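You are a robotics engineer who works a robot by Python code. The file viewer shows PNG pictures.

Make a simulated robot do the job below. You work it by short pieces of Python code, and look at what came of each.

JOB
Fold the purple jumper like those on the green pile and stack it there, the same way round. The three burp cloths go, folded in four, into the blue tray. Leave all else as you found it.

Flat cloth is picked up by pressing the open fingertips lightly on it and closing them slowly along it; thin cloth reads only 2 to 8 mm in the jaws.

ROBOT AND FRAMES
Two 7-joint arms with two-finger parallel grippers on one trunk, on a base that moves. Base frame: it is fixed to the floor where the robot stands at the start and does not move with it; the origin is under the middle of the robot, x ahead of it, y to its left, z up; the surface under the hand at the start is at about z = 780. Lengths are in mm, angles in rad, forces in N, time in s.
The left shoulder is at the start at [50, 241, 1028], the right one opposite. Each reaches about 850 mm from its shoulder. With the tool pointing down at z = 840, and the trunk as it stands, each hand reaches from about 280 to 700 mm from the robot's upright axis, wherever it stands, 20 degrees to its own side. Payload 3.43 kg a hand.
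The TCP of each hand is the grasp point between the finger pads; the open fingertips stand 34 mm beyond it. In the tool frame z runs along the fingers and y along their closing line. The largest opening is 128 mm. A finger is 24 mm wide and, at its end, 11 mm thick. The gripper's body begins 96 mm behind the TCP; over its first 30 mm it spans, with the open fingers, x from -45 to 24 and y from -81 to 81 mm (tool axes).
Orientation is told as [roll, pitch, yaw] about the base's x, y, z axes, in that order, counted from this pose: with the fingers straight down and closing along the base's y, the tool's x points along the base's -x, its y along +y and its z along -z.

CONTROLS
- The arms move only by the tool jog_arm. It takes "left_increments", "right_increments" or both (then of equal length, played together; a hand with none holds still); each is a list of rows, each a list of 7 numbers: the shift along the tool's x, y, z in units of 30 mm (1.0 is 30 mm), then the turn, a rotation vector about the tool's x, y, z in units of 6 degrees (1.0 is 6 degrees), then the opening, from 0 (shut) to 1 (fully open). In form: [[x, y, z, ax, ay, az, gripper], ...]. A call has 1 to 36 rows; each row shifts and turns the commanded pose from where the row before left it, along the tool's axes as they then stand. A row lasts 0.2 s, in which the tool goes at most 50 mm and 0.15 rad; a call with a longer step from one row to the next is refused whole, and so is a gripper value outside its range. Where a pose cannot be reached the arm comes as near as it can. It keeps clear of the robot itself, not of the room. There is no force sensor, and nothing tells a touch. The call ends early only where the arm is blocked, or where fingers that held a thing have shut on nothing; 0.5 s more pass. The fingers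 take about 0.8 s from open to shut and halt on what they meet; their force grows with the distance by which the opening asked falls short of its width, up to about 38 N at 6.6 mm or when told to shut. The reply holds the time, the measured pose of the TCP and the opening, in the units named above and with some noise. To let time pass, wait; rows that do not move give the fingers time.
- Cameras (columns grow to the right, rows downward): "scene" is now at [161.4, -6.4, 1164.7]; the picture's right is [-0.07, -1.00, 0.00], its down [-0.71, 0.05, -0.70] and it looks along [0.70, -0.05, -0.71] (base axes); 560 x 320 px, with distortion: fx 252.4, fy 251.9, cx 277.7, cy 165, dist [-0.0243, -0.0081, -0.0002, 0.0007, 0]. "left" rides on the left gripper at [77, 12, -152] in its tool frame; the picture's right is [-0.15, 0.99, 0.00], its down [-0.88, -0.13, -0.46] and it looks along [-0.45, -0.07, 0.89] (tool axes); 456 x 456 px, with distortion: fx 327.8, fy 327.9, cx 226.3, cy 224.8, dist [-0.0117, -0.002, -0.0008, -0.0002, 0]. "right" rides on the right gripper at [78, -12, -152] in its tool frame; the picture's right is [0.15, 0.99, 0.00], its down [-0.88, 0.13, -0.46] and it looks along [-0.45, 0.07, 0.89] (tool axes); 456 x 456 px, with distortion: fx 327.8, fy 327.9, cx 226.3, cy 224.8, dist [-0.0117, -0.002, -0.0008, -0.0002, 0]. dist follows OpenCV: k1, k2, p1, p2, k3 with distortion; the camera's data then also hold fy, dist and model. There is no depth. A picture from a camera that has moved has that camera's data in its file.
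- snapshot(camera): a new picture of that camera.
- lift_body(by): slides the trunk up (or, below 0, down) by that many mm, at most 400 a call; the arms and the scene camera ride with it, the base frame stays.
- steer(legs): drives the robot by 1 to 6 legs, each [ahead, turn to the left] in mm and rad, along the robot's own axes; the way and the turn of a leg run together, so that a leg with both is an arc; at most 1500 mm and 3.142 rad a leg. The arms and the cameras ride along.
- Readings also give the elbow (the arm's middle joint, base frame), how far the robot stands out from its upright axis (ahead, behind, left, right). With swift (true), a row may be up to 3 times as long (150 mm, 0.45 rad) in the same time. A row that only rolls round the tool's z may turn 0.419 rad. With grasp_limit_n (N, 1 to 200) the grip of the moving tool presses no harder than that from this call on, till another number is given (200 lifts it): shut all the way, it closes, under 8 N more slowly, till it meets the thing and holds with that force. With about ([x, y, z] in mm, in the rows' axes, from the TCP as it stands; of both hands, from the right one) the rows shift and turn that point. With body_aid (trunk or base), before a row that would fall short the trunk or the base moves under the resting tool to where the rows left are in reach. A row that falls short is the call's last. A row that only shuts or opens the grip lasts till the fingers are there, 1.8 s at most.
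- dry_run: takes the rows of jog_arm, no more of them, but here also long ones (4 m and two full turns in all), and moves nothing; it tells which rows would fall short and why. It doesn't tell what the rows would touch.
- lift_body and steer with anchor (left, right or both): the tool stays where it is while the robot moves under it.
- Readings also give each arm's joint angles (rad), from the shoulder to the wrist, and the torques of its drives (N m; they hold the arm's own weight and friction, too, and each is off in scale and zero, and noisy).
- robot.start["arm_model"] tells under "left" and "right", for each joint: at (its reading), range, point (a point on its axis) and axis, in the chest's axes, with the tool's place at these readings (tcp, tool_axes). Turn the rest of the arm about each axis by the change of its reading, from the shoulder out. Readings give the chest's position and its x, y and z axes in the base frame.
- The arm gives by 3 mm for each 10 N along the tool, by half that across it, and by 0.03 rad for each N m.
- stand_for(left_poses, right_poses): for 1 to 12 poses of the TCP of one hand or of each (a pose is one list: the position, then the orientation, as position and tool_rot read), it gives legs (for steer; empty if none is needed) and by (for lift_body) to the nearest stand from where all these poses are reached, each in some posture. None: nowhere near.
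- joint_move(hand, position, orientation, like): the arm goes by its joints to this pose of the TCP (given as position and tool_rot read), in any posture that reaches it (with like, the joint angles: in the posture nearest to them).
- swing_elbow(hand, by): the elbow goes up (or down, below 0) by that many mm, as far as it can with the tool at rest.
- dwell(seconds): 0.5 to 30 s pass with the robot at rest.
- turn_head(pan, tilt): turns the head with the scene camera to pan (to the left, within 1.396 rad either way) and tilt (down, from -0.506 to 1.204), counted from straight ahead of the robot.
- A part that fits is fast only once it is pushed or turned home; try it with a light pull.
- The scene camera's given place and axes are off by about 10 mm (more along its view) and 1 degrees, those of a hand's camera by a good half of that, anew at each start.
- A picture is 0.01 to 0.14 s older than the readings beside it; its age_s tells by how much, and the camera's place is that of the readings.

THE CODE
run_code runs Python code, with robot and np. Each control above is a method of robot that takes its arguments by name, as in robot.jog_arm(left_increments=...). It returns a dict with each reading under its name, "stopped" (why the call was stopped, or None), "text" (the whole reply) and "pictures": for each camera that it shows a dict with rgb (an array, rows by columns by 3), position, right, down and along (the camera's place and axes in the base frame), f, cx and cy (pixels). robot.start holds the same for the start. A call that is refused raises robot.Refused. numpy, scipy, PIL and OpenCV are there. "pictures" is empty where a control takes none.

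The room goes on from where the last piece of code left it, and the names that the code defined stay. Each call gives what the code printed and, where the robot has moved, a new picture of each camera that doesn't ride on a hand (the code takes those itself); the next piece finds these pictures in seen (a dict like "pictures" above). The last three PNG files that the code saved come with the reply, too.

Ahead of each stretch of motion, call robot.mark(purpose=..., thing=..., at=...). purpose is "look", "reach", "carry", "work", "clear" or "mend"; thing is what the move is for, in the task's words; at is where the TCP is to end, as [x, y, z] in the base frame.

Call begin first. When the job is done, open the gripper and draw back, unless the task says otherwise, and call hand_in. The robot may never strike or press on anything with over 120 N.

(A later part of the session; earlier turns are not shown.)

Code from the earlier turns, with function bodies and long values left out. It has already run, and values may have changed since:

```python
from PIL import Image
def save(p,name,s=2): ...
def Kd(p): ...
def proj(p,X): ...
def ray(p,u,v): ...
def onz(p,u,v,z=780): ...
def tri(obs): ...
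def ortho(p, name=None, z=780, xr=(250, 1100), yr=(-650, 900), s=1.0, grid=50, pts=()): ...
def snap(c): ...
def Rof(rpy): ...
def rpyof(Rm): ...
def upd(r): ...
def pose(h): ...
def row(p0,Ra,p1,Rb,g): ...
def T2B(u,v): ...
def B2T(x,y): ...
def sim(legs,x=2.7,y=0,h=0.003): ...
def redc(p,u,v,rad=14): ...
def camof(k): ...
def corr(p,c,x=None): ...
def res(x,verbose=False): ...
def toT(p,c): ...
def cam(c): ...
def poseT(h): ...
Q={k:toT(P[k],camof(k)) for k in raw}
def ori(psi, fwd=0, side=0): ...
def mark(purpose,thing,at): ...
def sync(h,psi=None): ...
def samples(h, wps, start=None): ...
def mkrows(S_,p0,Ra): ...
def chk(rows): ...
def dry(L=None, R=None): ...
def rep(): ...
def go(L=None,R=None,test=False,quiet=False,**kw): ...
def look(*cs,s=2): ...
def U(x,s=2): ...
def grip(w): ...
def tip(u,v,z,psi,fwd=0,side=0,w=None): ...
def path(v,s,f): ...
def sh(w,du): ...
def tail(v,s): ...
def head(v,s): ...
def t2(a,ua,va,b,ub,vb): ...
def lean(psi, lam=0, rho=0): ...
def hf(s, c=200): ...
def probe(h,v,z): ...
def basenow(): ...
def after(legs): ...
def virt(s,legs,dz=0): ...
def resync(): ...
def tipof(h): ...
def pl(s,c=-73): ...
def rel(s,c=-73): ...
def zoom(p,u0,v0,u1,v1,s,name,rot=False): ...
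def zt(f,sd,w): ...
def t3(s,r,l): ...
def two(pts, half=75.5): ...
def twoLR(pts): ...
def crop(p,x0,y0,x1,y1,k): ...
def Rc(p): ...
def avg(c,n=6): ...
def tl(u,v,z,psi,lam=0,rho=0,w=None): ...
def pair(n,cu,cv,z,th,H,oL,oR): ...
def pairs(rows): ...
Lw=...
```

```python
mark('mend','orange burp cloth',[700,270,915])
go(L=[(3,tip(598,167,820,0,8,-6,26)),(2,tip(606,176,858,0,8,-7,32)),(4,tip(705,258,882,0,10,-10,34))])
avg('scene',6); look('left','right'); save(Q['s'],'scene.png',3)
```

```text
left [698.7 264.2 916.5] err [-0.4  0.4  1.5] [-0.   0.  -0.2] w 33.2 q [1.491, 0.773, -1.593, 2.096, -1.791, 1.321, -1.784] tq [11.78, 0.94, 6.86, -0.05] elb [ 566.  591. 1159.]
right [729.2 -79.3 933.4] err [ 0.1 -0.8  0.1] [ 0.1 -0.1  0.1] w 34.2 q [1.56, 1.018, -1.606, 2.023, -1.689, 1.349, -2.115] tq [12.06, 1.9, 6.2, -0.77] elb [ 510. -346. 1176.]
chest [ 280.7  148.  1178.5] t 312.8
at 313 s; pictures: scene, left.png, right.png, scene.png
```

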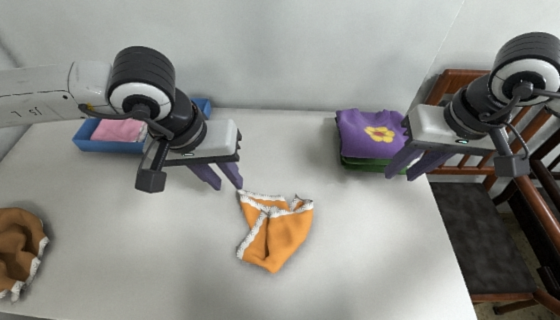

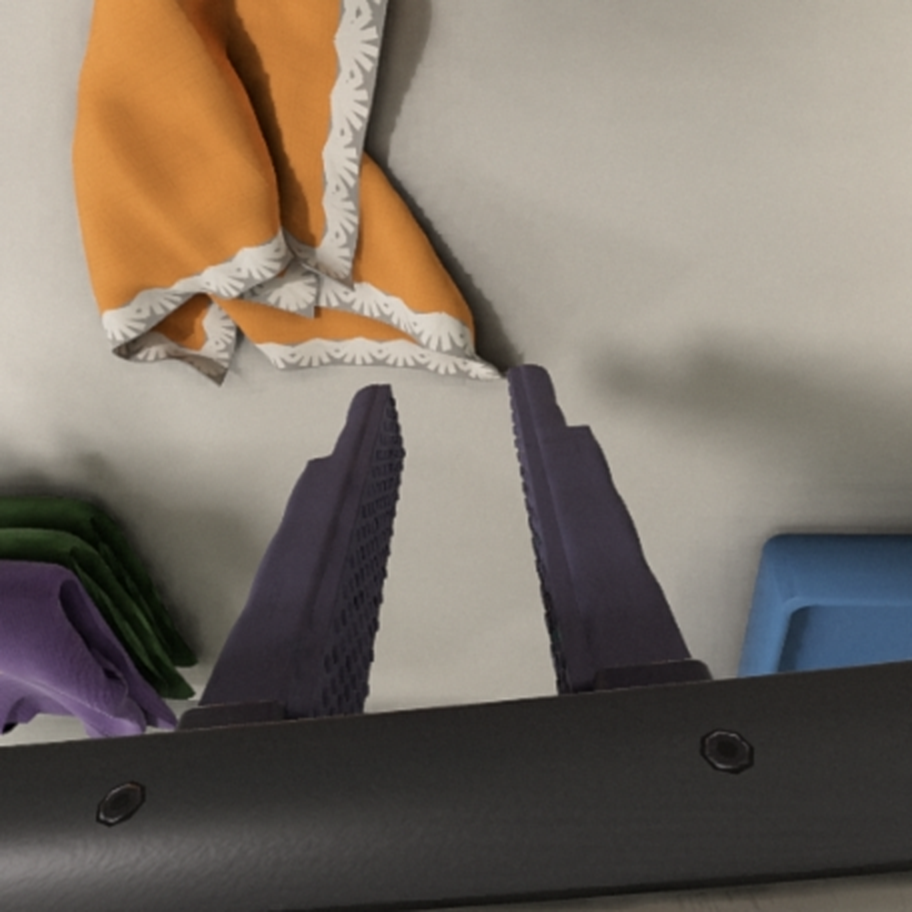

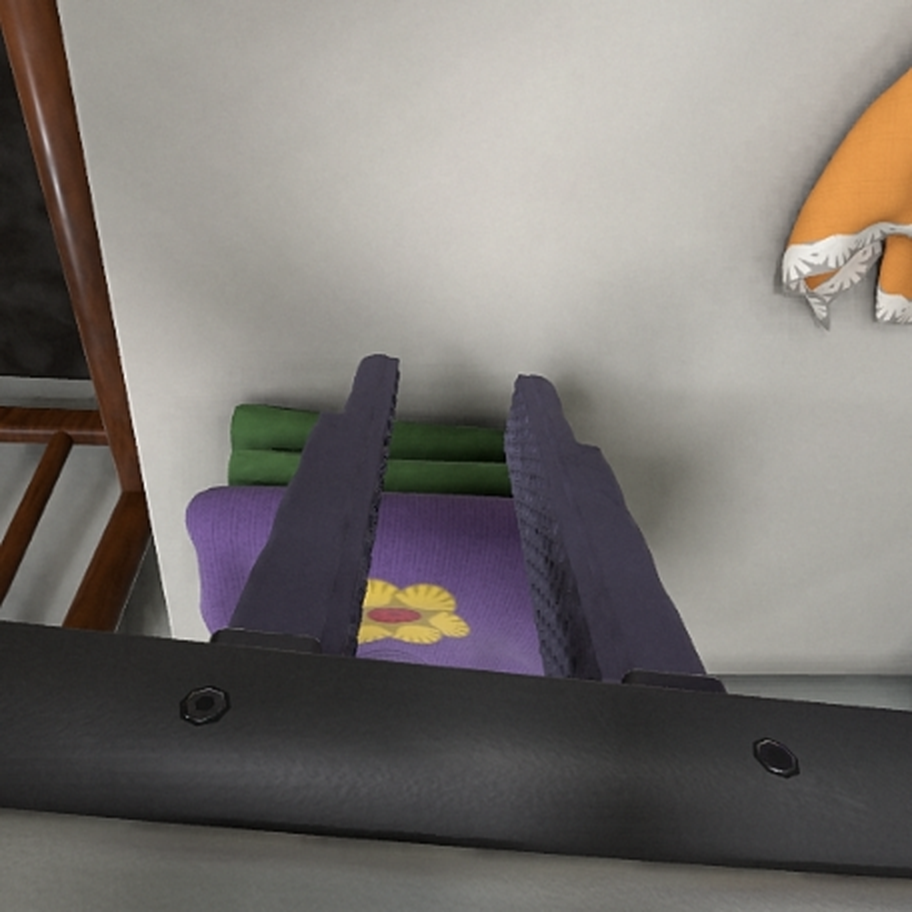

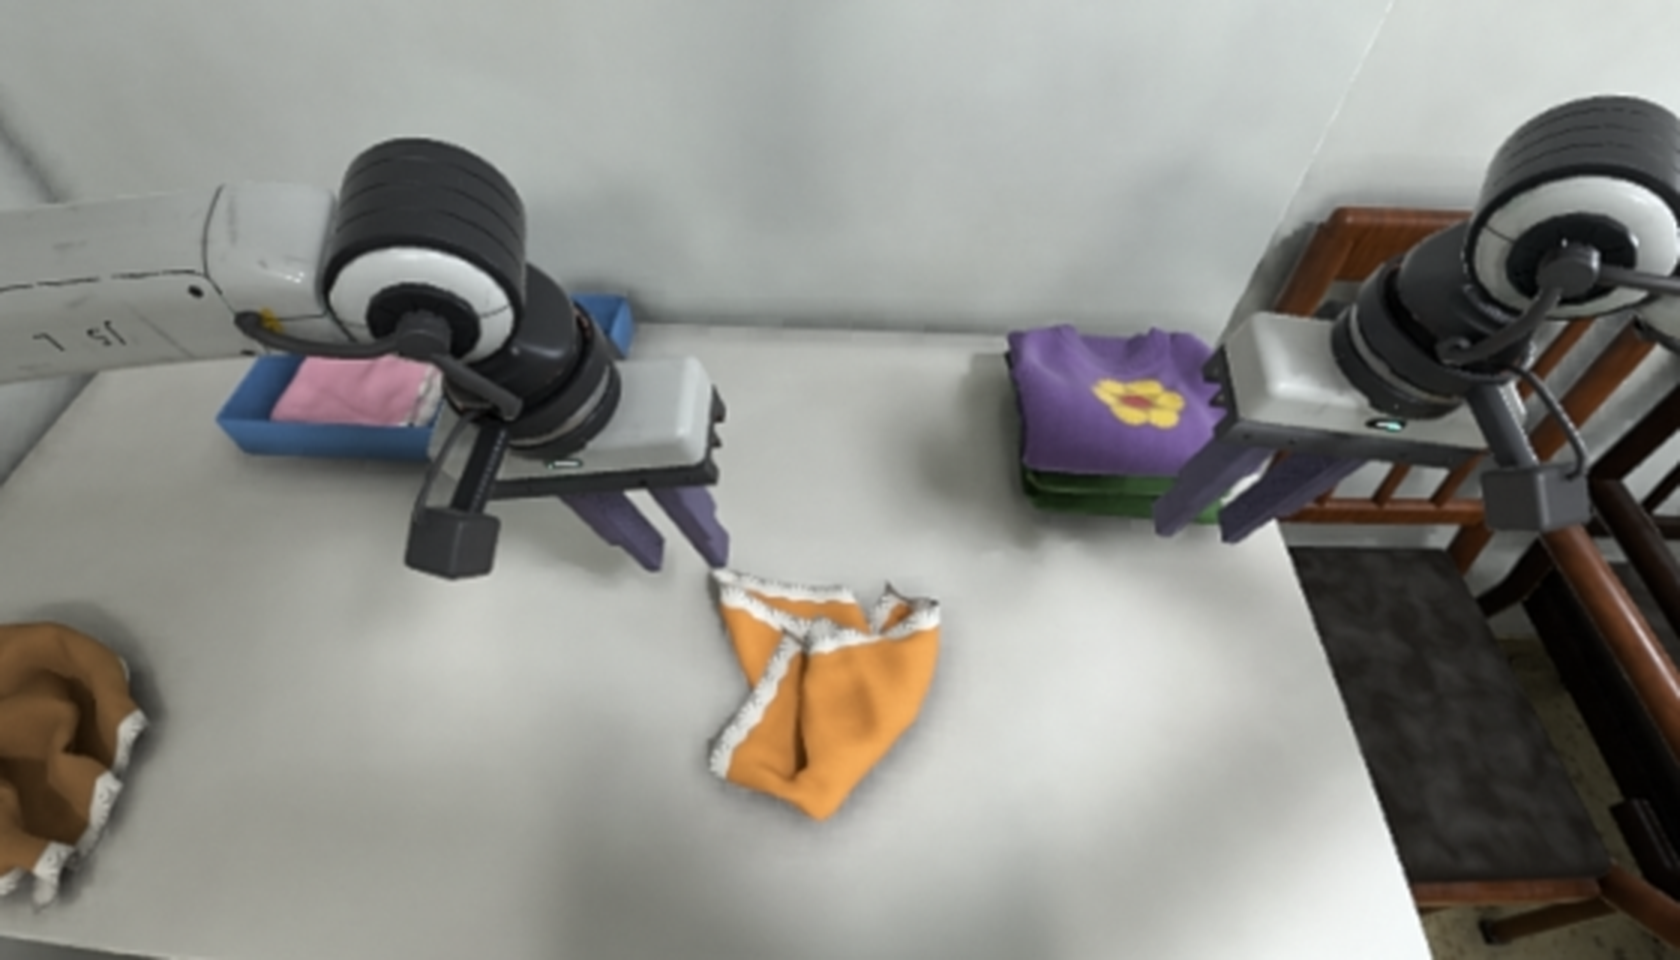

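```python
avg('left',4); avg('right',4)
zoom(Q['l'],35,90,265,200,7,'z1.png',rot=True)
zoom(Q['r'],380,95,456,175,11,'z2.png',rot=True)
ortho(Q['l'],'o1.png',z=790,xr=(620,790),yr=(70,290),s=6,grid=20)
print('C left'); t2('s',712,571,'l',505,378)
print('C right'); t3((887,582),(829,330),(220,386))
print('lobe'); t3((938,600),(785,290),(112,352))
print('A right'); t2('s',783,630,'l',350,285)
print('A left'); t2('s',820,620,'l',315,318)
```

```text
C left
[749.5 260.8 791.8] [array([ 0. , -0.3]), array([-0. , -0.7])]
C right
[744.8 121.8 796.7] [array([-0.1, -0.7]), array([-0.1, -1.5]), array([-0.1, -0.2])]
lobe
[721.6  82.2 807.5] [array([0.6, 0.4]), array([ 1.4, -3. ]), array([2. , 3.6])]
A right
[699.5 199.4 793.2] [array([ 0.1, -0.3]), array([ 0.1, -0.7])]
A left
[719.3 172.5 777.6] [array([ 0.1, -0.9]), array([ 0. , -2.2])]
at 313 s; pictures: z1.png, z2.png, o1.png
```

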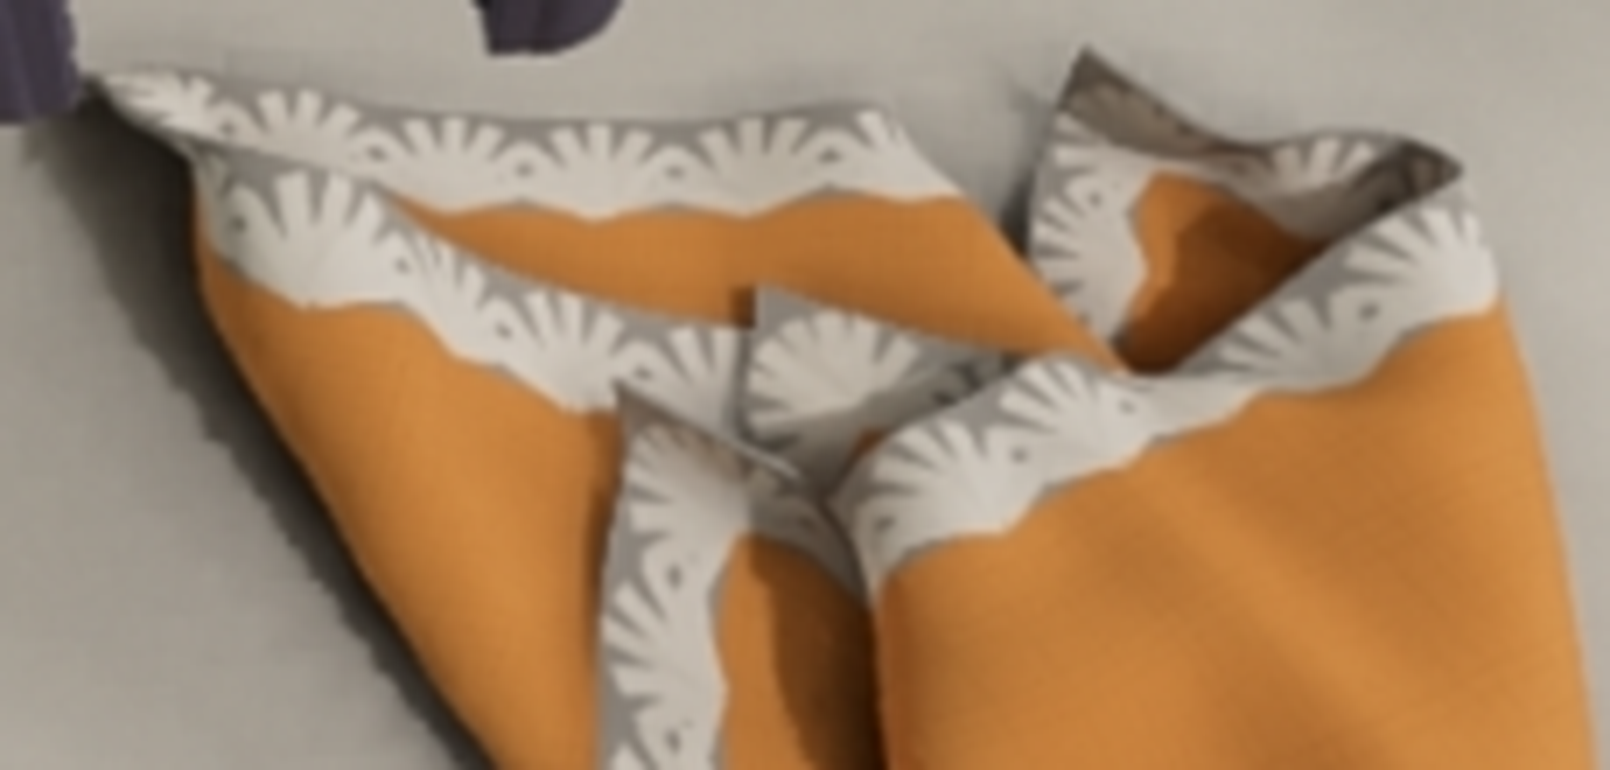

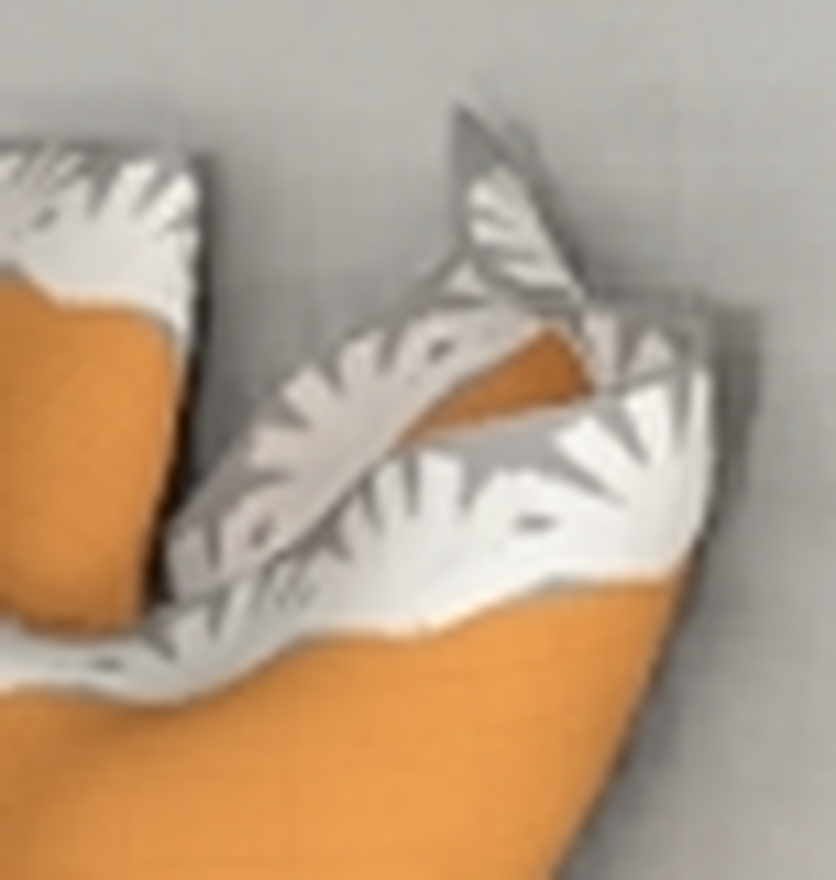

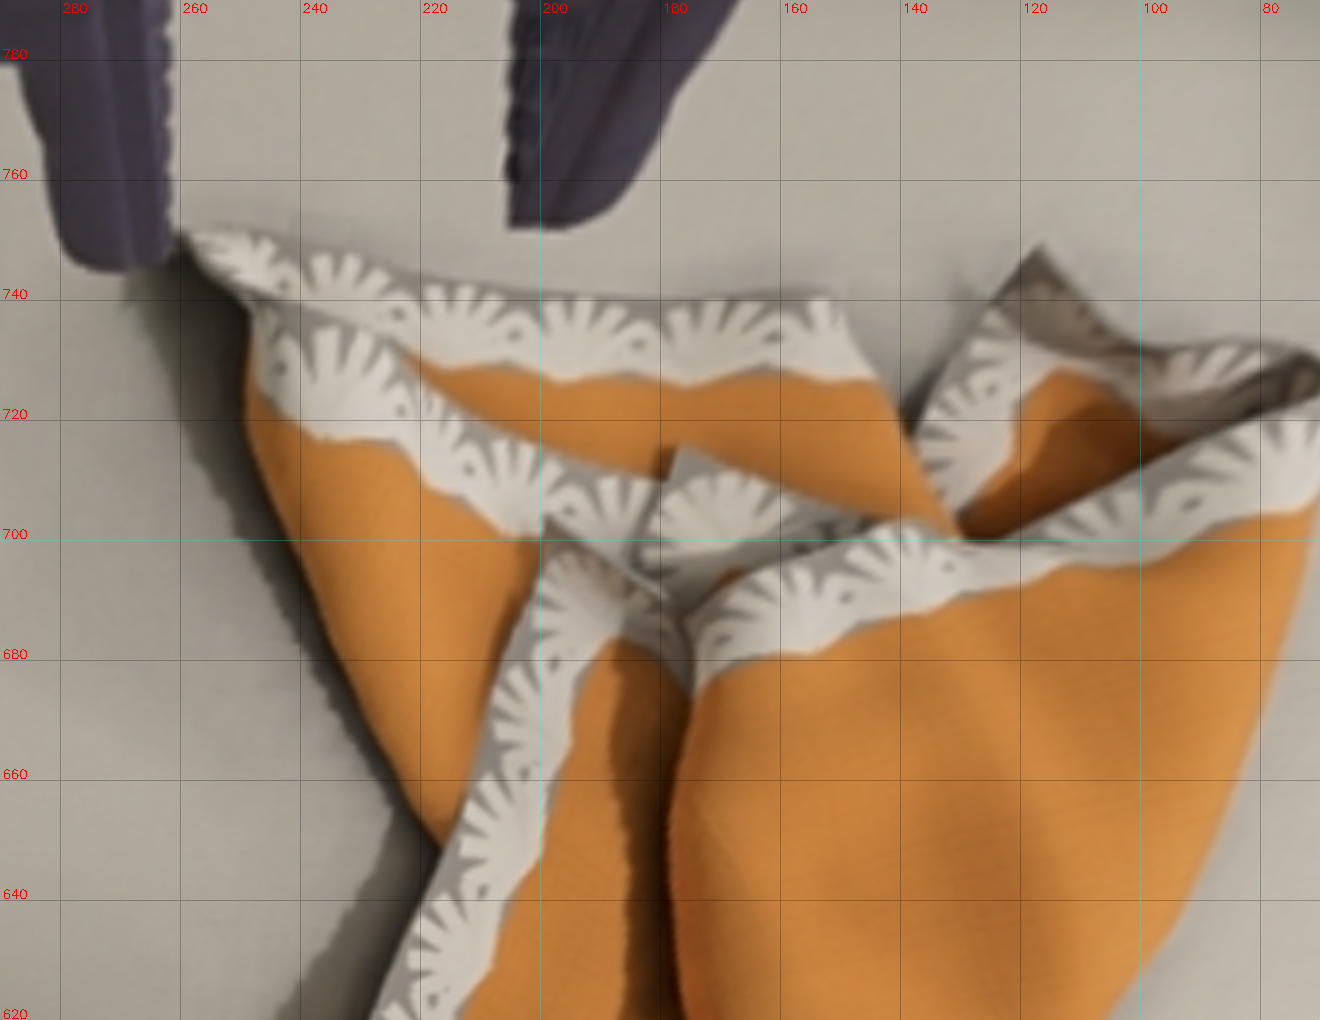

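```python
mark('mend','orange burp cloth',[738,116,860])
Lw=[(8,tip(728,280,858,20,4,-12,36))]
Rw=[(3,tip(738,0,890,-2,7,5,36)),(3,tip(739,95,855,-6,2,2,36)),(2,tip(739,116,826,-8,0,0,36))]
go(L=Lw,R=Rw)
avg('right',3); avg('left',2); save(Q['r'],'right.png',2)
a=ortho(Q['r'],None,z=790,xr=(670,790),yr=(60,180),s=6.5,grid=10)
b=ortho(Q['l'],None,z=790,xr=(670,790),yr=(170,290),s=6.5,grid=10)
Image.fromarray(np.hstack([b,a])).save('o1.png')
```

```text
left [724.9 287.3 892.1] err [-0.7  0.2  0.9] [ 0.2 -0.1 -0.2] w 36.2 q [1.422, 0.796, -1.567, 1.909, -1.676, 1.292, -1.674] tq [12.28, 2.15, 7.38, 0.54] elb [ 559.  596. 1144.]
right [739.2 115.7 859.6] err [ 0.2 -0.3 -0.4] [-0.3 -0.1  0.1] w 34.2 q [1.459, 0.281, -1.686, 1.536, -1.676, 1.426, -1.735] tq [15.89, 2.22, 6.31, -0.04] elb [ 631. -160. 1142.]
chest [ 280.8  148.1 1178.1] t 315.1
at 315 s; pictures: scene, right.png, o1.png
```

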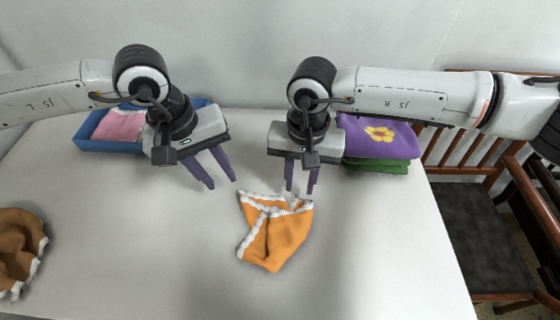

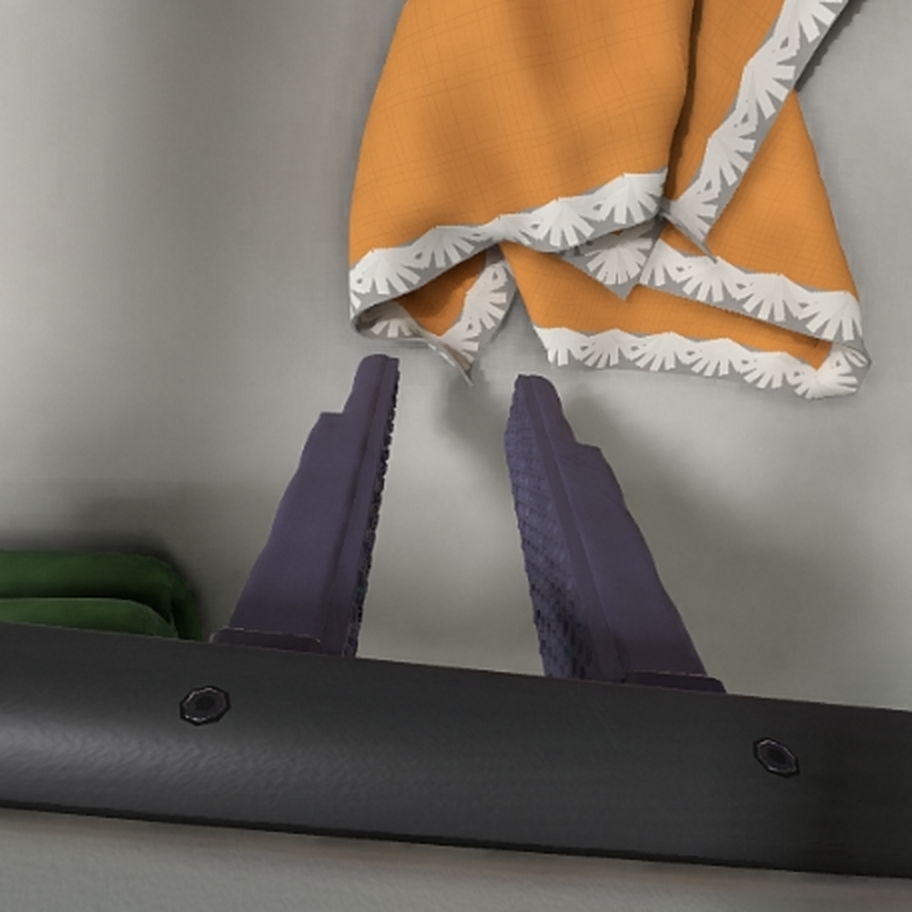

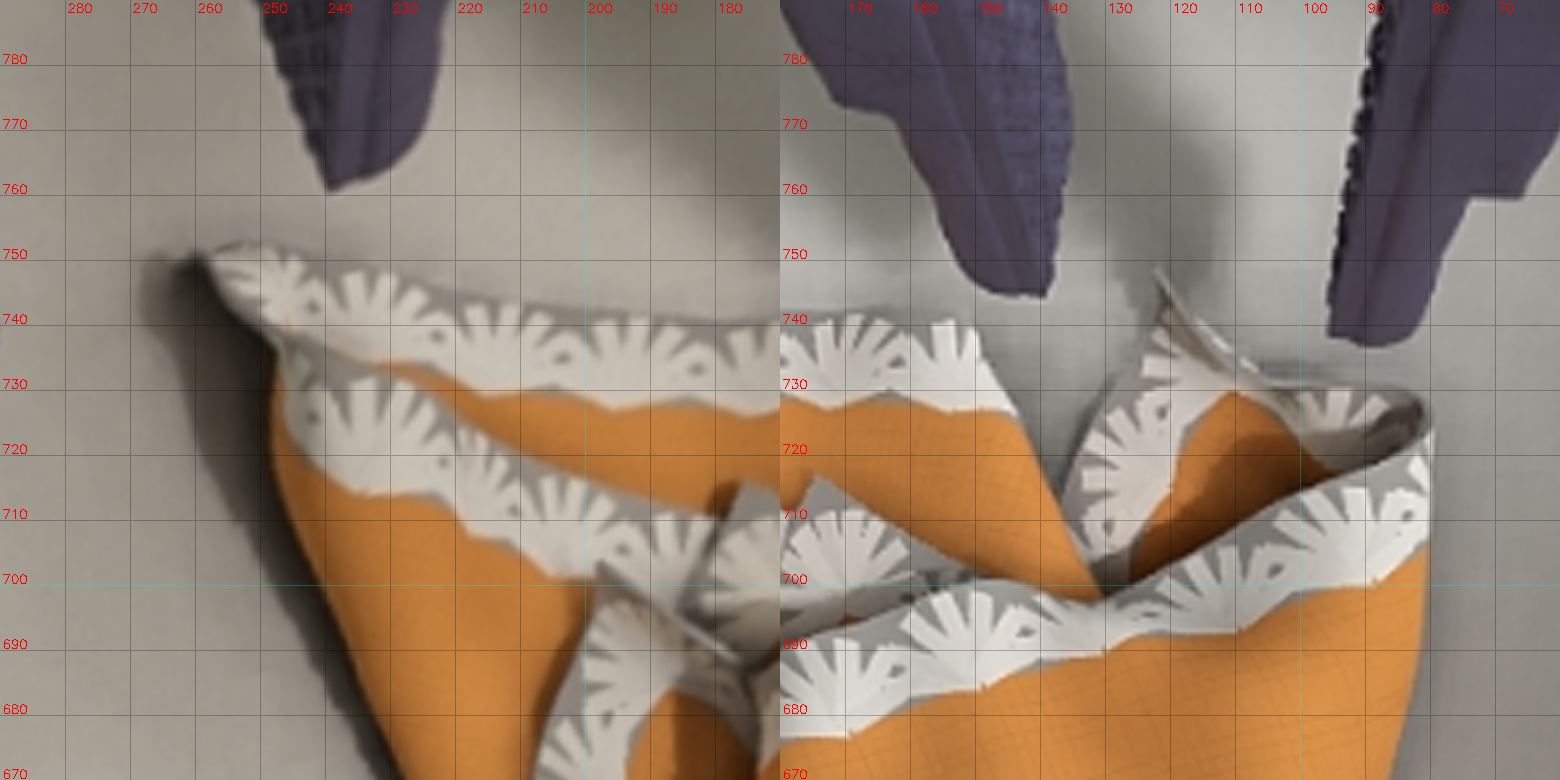

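```python
zoom(Q['r'],380,135,450,210,12,'z1.png',rot=True)
mark('mend','orange burp cloth',[735,115,816])
go(R=[(2,tip(736,115,797,-8,0,0,36)),(2,tip(734.5,115,781.0,-8,0,0,36))],quiet=True)
go(R=[(6,tip(728,115,780.8,-8,0,0,0))])
look('right','left')
```

```text
left [724.7 287.3 892.3] err [-1.   0.3  1.1] [ 0.2 -0.1 -0.2] w 36.2 q [1.422, 0.796, -1.567, 1.909, -1.676, 1.292, -1.674] tq [12.38, 2.2, 6.98, 0.02] elb [ 559.  596. 1144.]
right [728.8 113.8 816.3] err [ 0.8 -1.2  1.5] [ 0.1 -0.3  0. ] w 2.5 q [1.388, 0.286, -1.733, 1.543, -1.749, 1.353, -1.712] tq [12.32, 1.97, 4.52, 0.24] elb [ 628. -162. 1120.]
chest [ 280.4  148.2 1178.2] t 317.9
at 318 s; pictures: scene, z1.png, right.png, left.png
```

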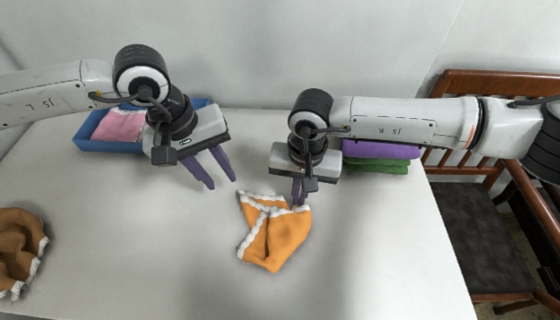

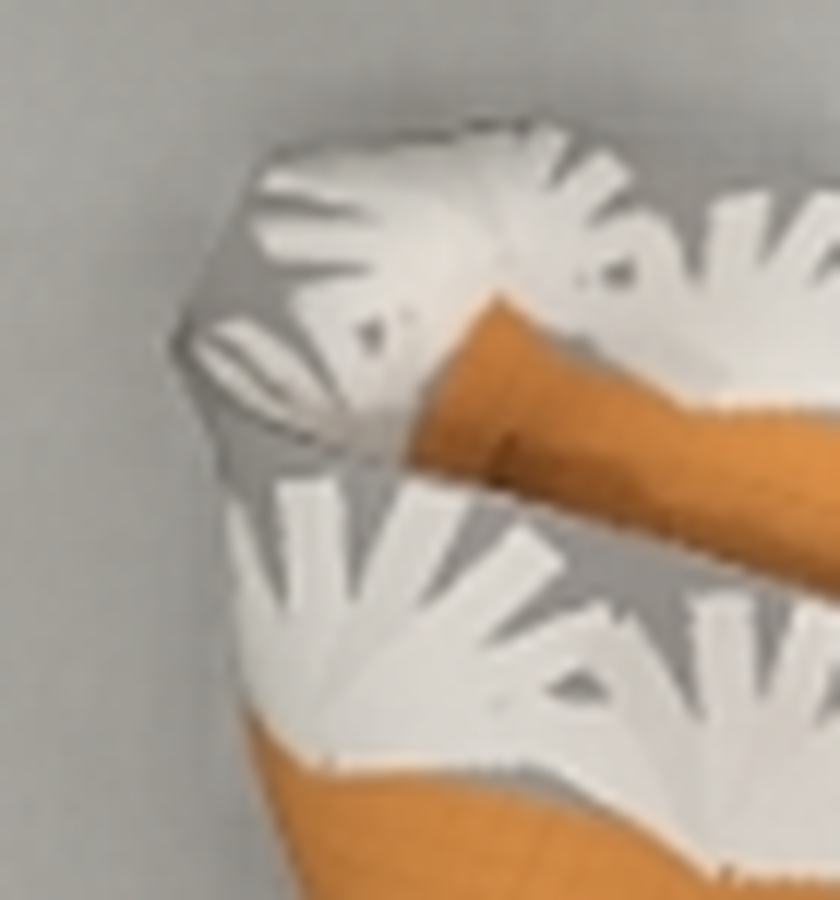

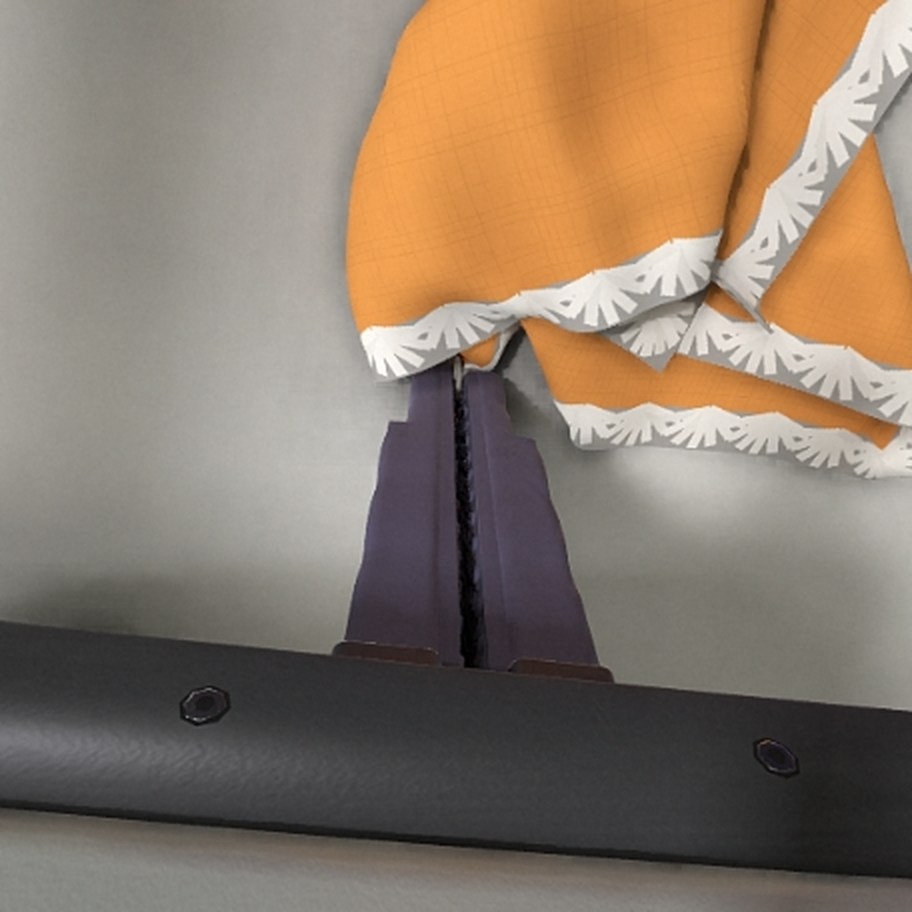

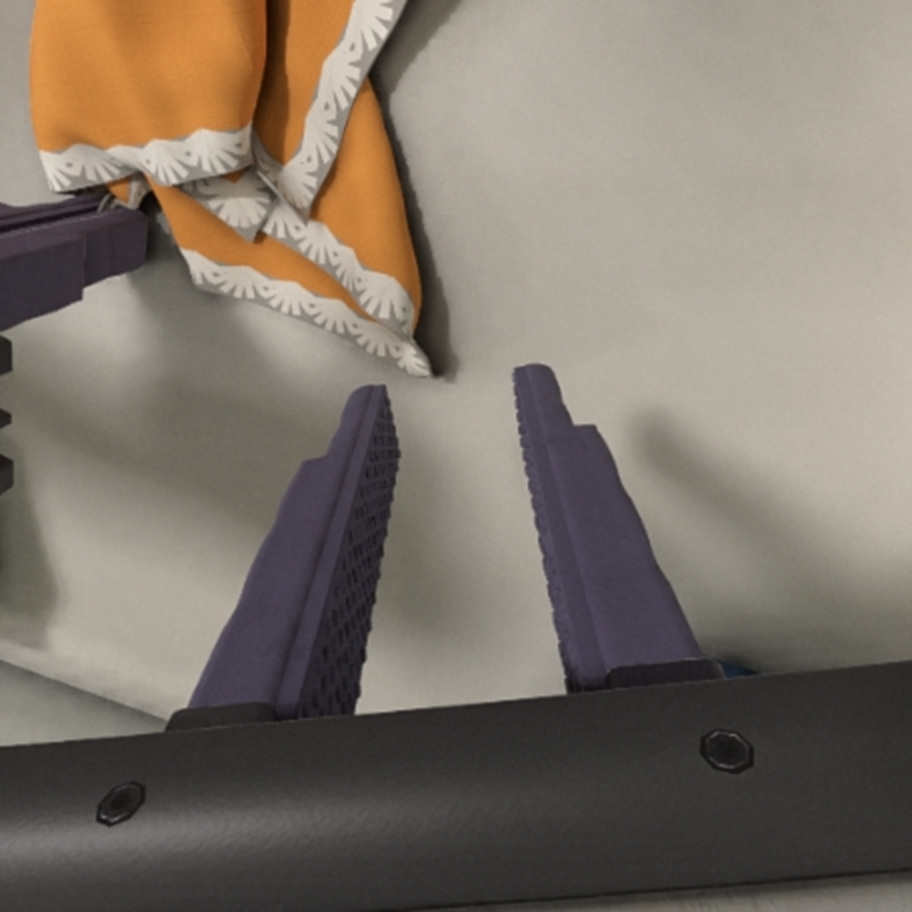

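```python
mark('mend','orange burp cloth',[752,52,850])
go(R=[(2,tip(740,106,796,-10,1,3)),(4,tip(756,58,816,-14,4,12))],L=[(6,tip(738,255,830,38,0,-4,36))])
avg('left',3); look('scene','right'); save(Q['l'],'left.png',2)
ortho(Q['l'],'o1.png',z=788,xr=(660,800),yr=(140,300),s=6,grid=10)
```

```text
left [738.  258.5 864.7] err [-0.   1.1  0.8] [-0.1  0.  -0.1] w 36.2 q [1.412, 0.571, -1.611, 1.714, -1.693, 1.401, -1.33] tq [13.93, 1.84, 7.12, 0.06] elb [ 599.  540. 1134.]
right [753.8  50.  849.2] err [ 0.2 -1.   0. ] [-0.3 -0.1  0. ] w 2.2 q [1.386, 0.616, -1.641, 1.719, -1.724, 1.204, -1.775] tq [14.64, 2.2, 6.51, 0.01] elb [ 590. -256. 1128.]
chest [ 280.7  148.1 1178.2] t 320.3
at 320 s; pictures: scene, right.png, left.png, o1.png
```

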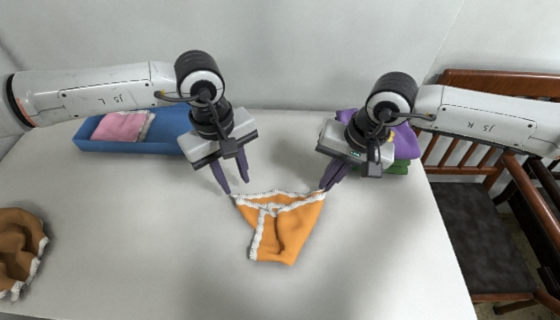

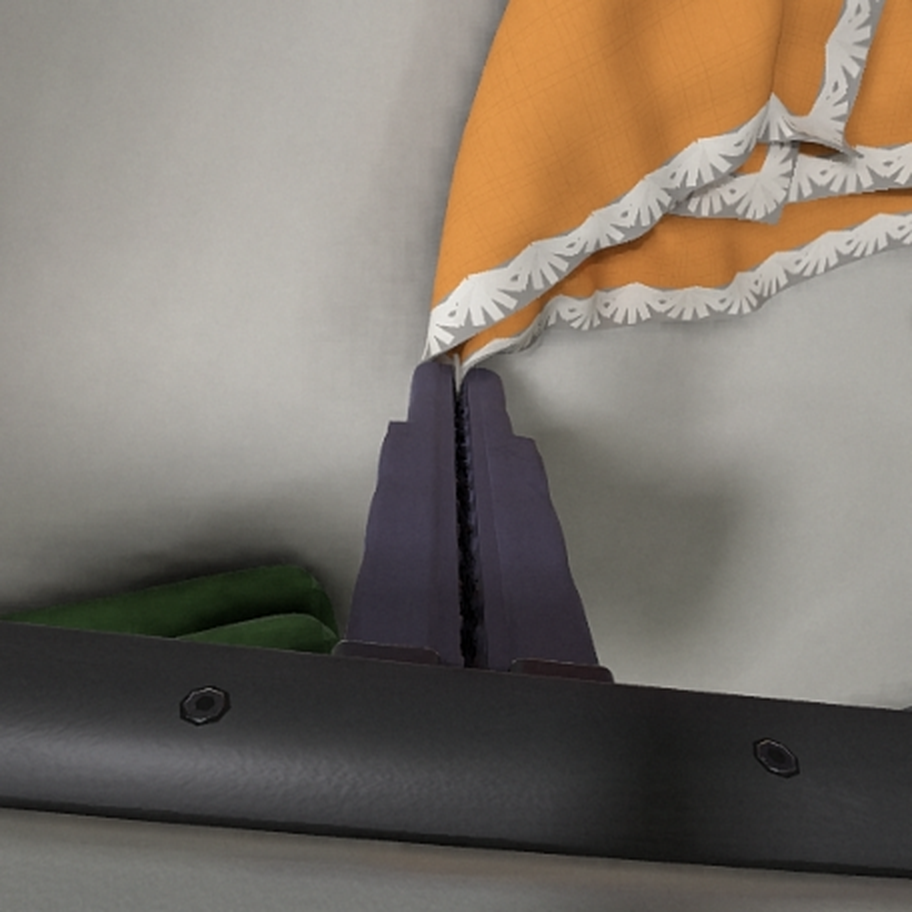

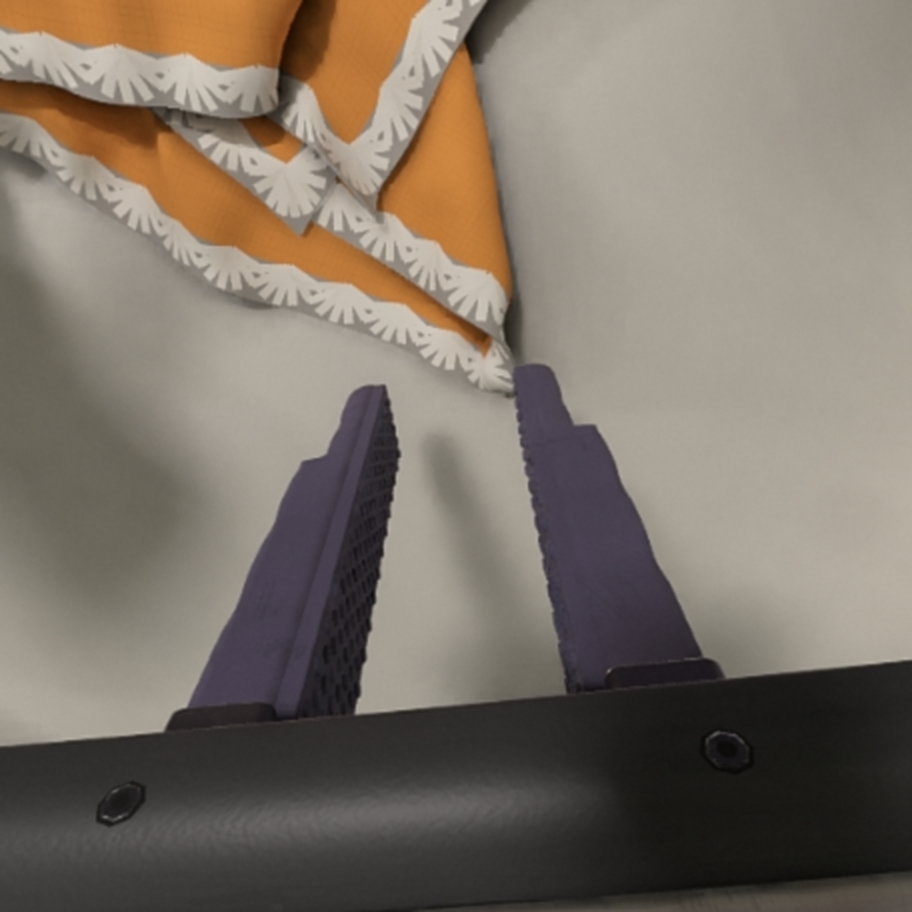

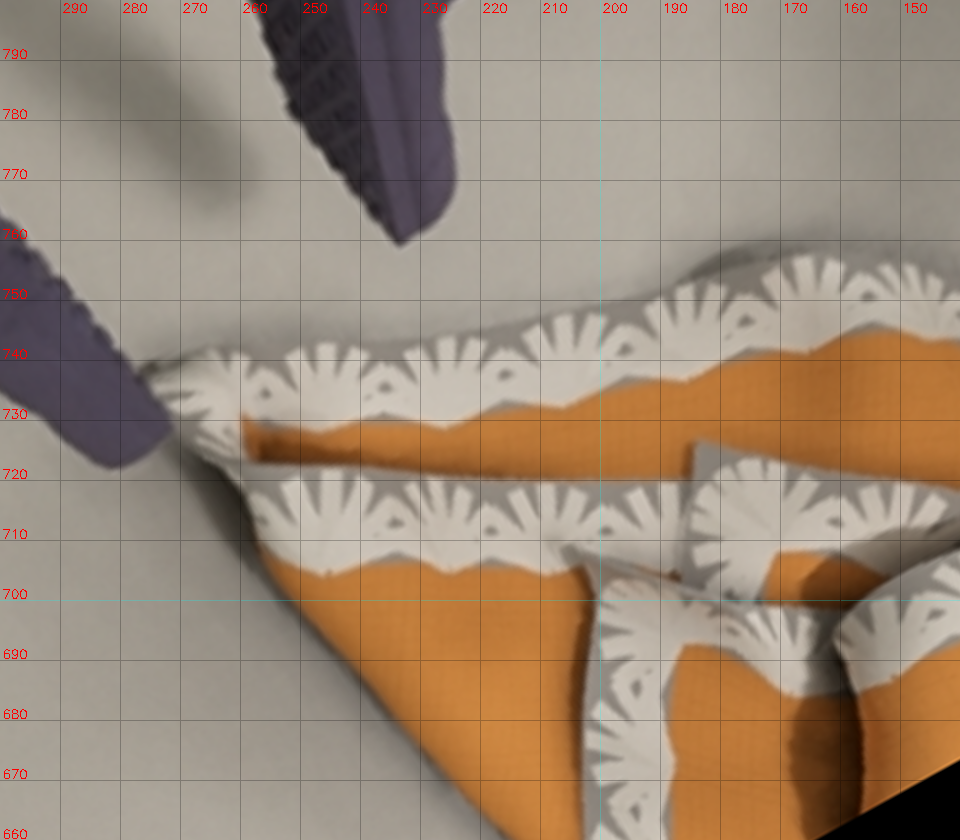

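```python
mark('mend','orange burp cloth',[732,262,816])
go(L=[(2,tip(734,262,798,48,0,0,38)),(2,tip(732.5,262,780.4,50,0,0,38))],quiet=True)
go(L=[(6,tip(728,257,780.2,50,0,0,0))])
look('left','right')
```

```text
left [727.8 257.4 816.1] err [-0.2  0.4  1.9] [0.2 0.  0. ] w 2.5 q [1.342, 0.513, -1.672, 1.681, -1.798, 1.386, -1.068] tq [13.51, 0.94, 6.75, 0.85] elb [ 603.  524. 1113.]
right [753.8  50.  849.2] err [ 0.2 -1.   0. ] [-0.3 -0.1  0. ] w 2.2 q [1.386, 0.614, -1.641, 1.719, -1.724, 1.204, -1.775] tq [14.51, 2.4, 6.44, 0.15] elb [ 590. -256. 1128.]
chest [ 280.7  148.1 1178.2] t 323.1
at 323 s; pictures: scene, left.png, right.png
```

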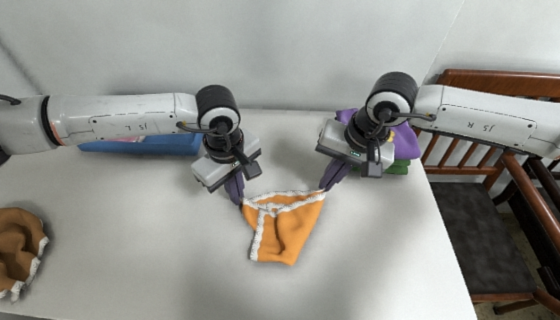

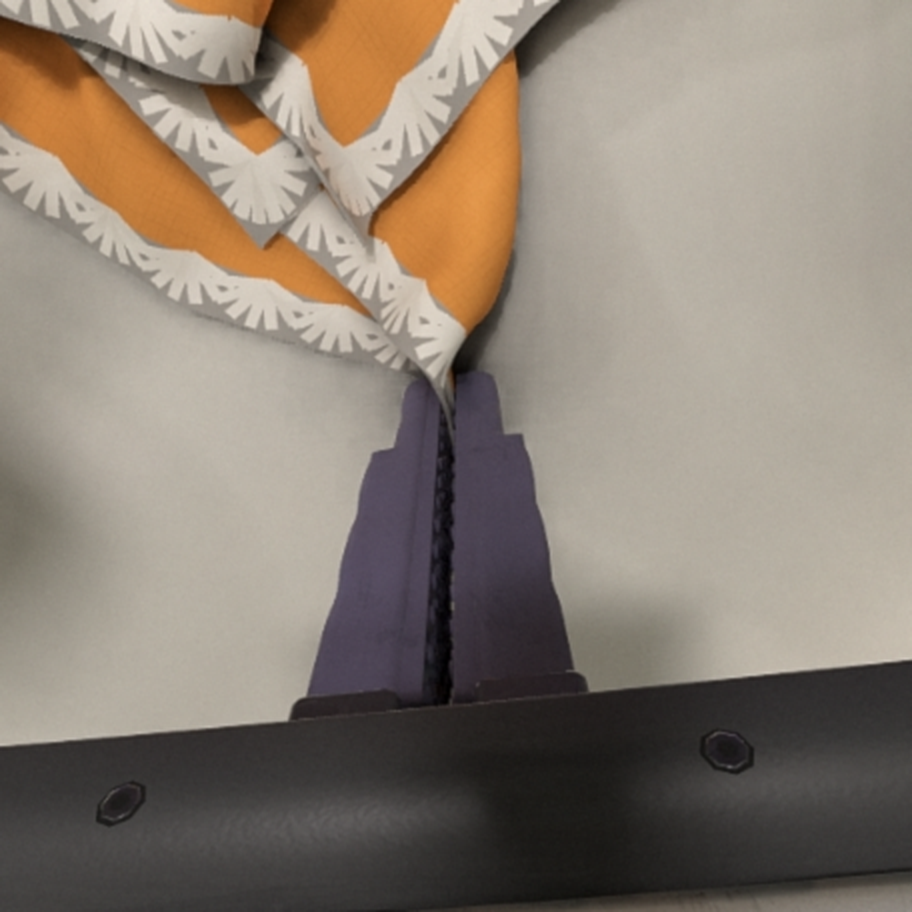

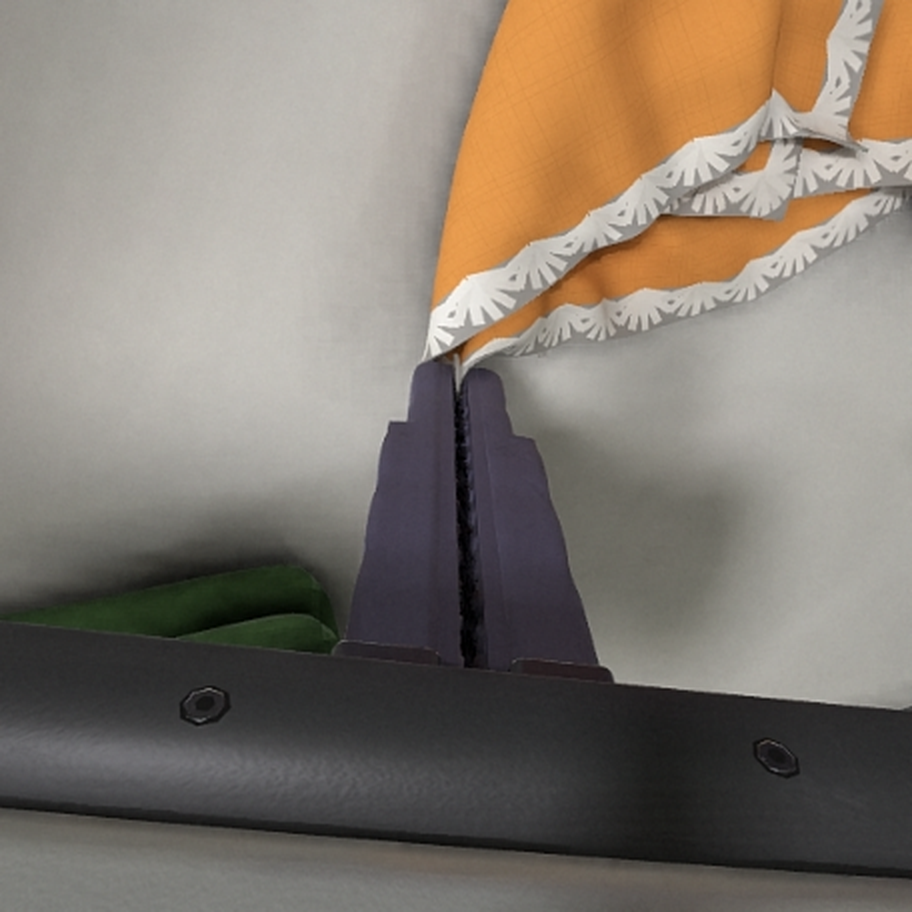

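```python
mark('mend','orange burp cloth',[820,270,1095])
W=pairs([(2,745,158,835,95,103,(47,3,-4),(-17,6,12)),
         (3,765,158,930,92,105,(40,14,-9),(-25,15,11)),
         (4,810,158,1040,90,107,(32,28,-10),(-30,28,10)),
         (3,838,158,1068,90,108,(30,32,-10),(-30,32,10))])
go(**W)
look('scene','left','right')
```

```text
left [ 820.3  271.6 1098.2] err [0.3 0.5 1.8] [ 0.1 -0.   0.1] w 2.5 q [1.744, 0.7, -1.407, 1.887, -1.826, 1.44, -1.367] tq [13.61, 0.4, 7.21, -1.77] elb [ 577.  574. 1226.]
right [ 820.6   45.1 1096.4] err [0.6 0.1 0. ] [-0.1 -0.   0.1] w 2.2 q [1.78, 0.641, -1.457, 1.862, -1.82, 1.417, -1.325] tq [14.71, 2.55, 6.4, -1.94] elb [ 584. -263. 1236.]
chest [ 280.8  148.1 1180. ] t 325.9
at 327 s; pictures: scene, scene.png, left.png, right.png
```

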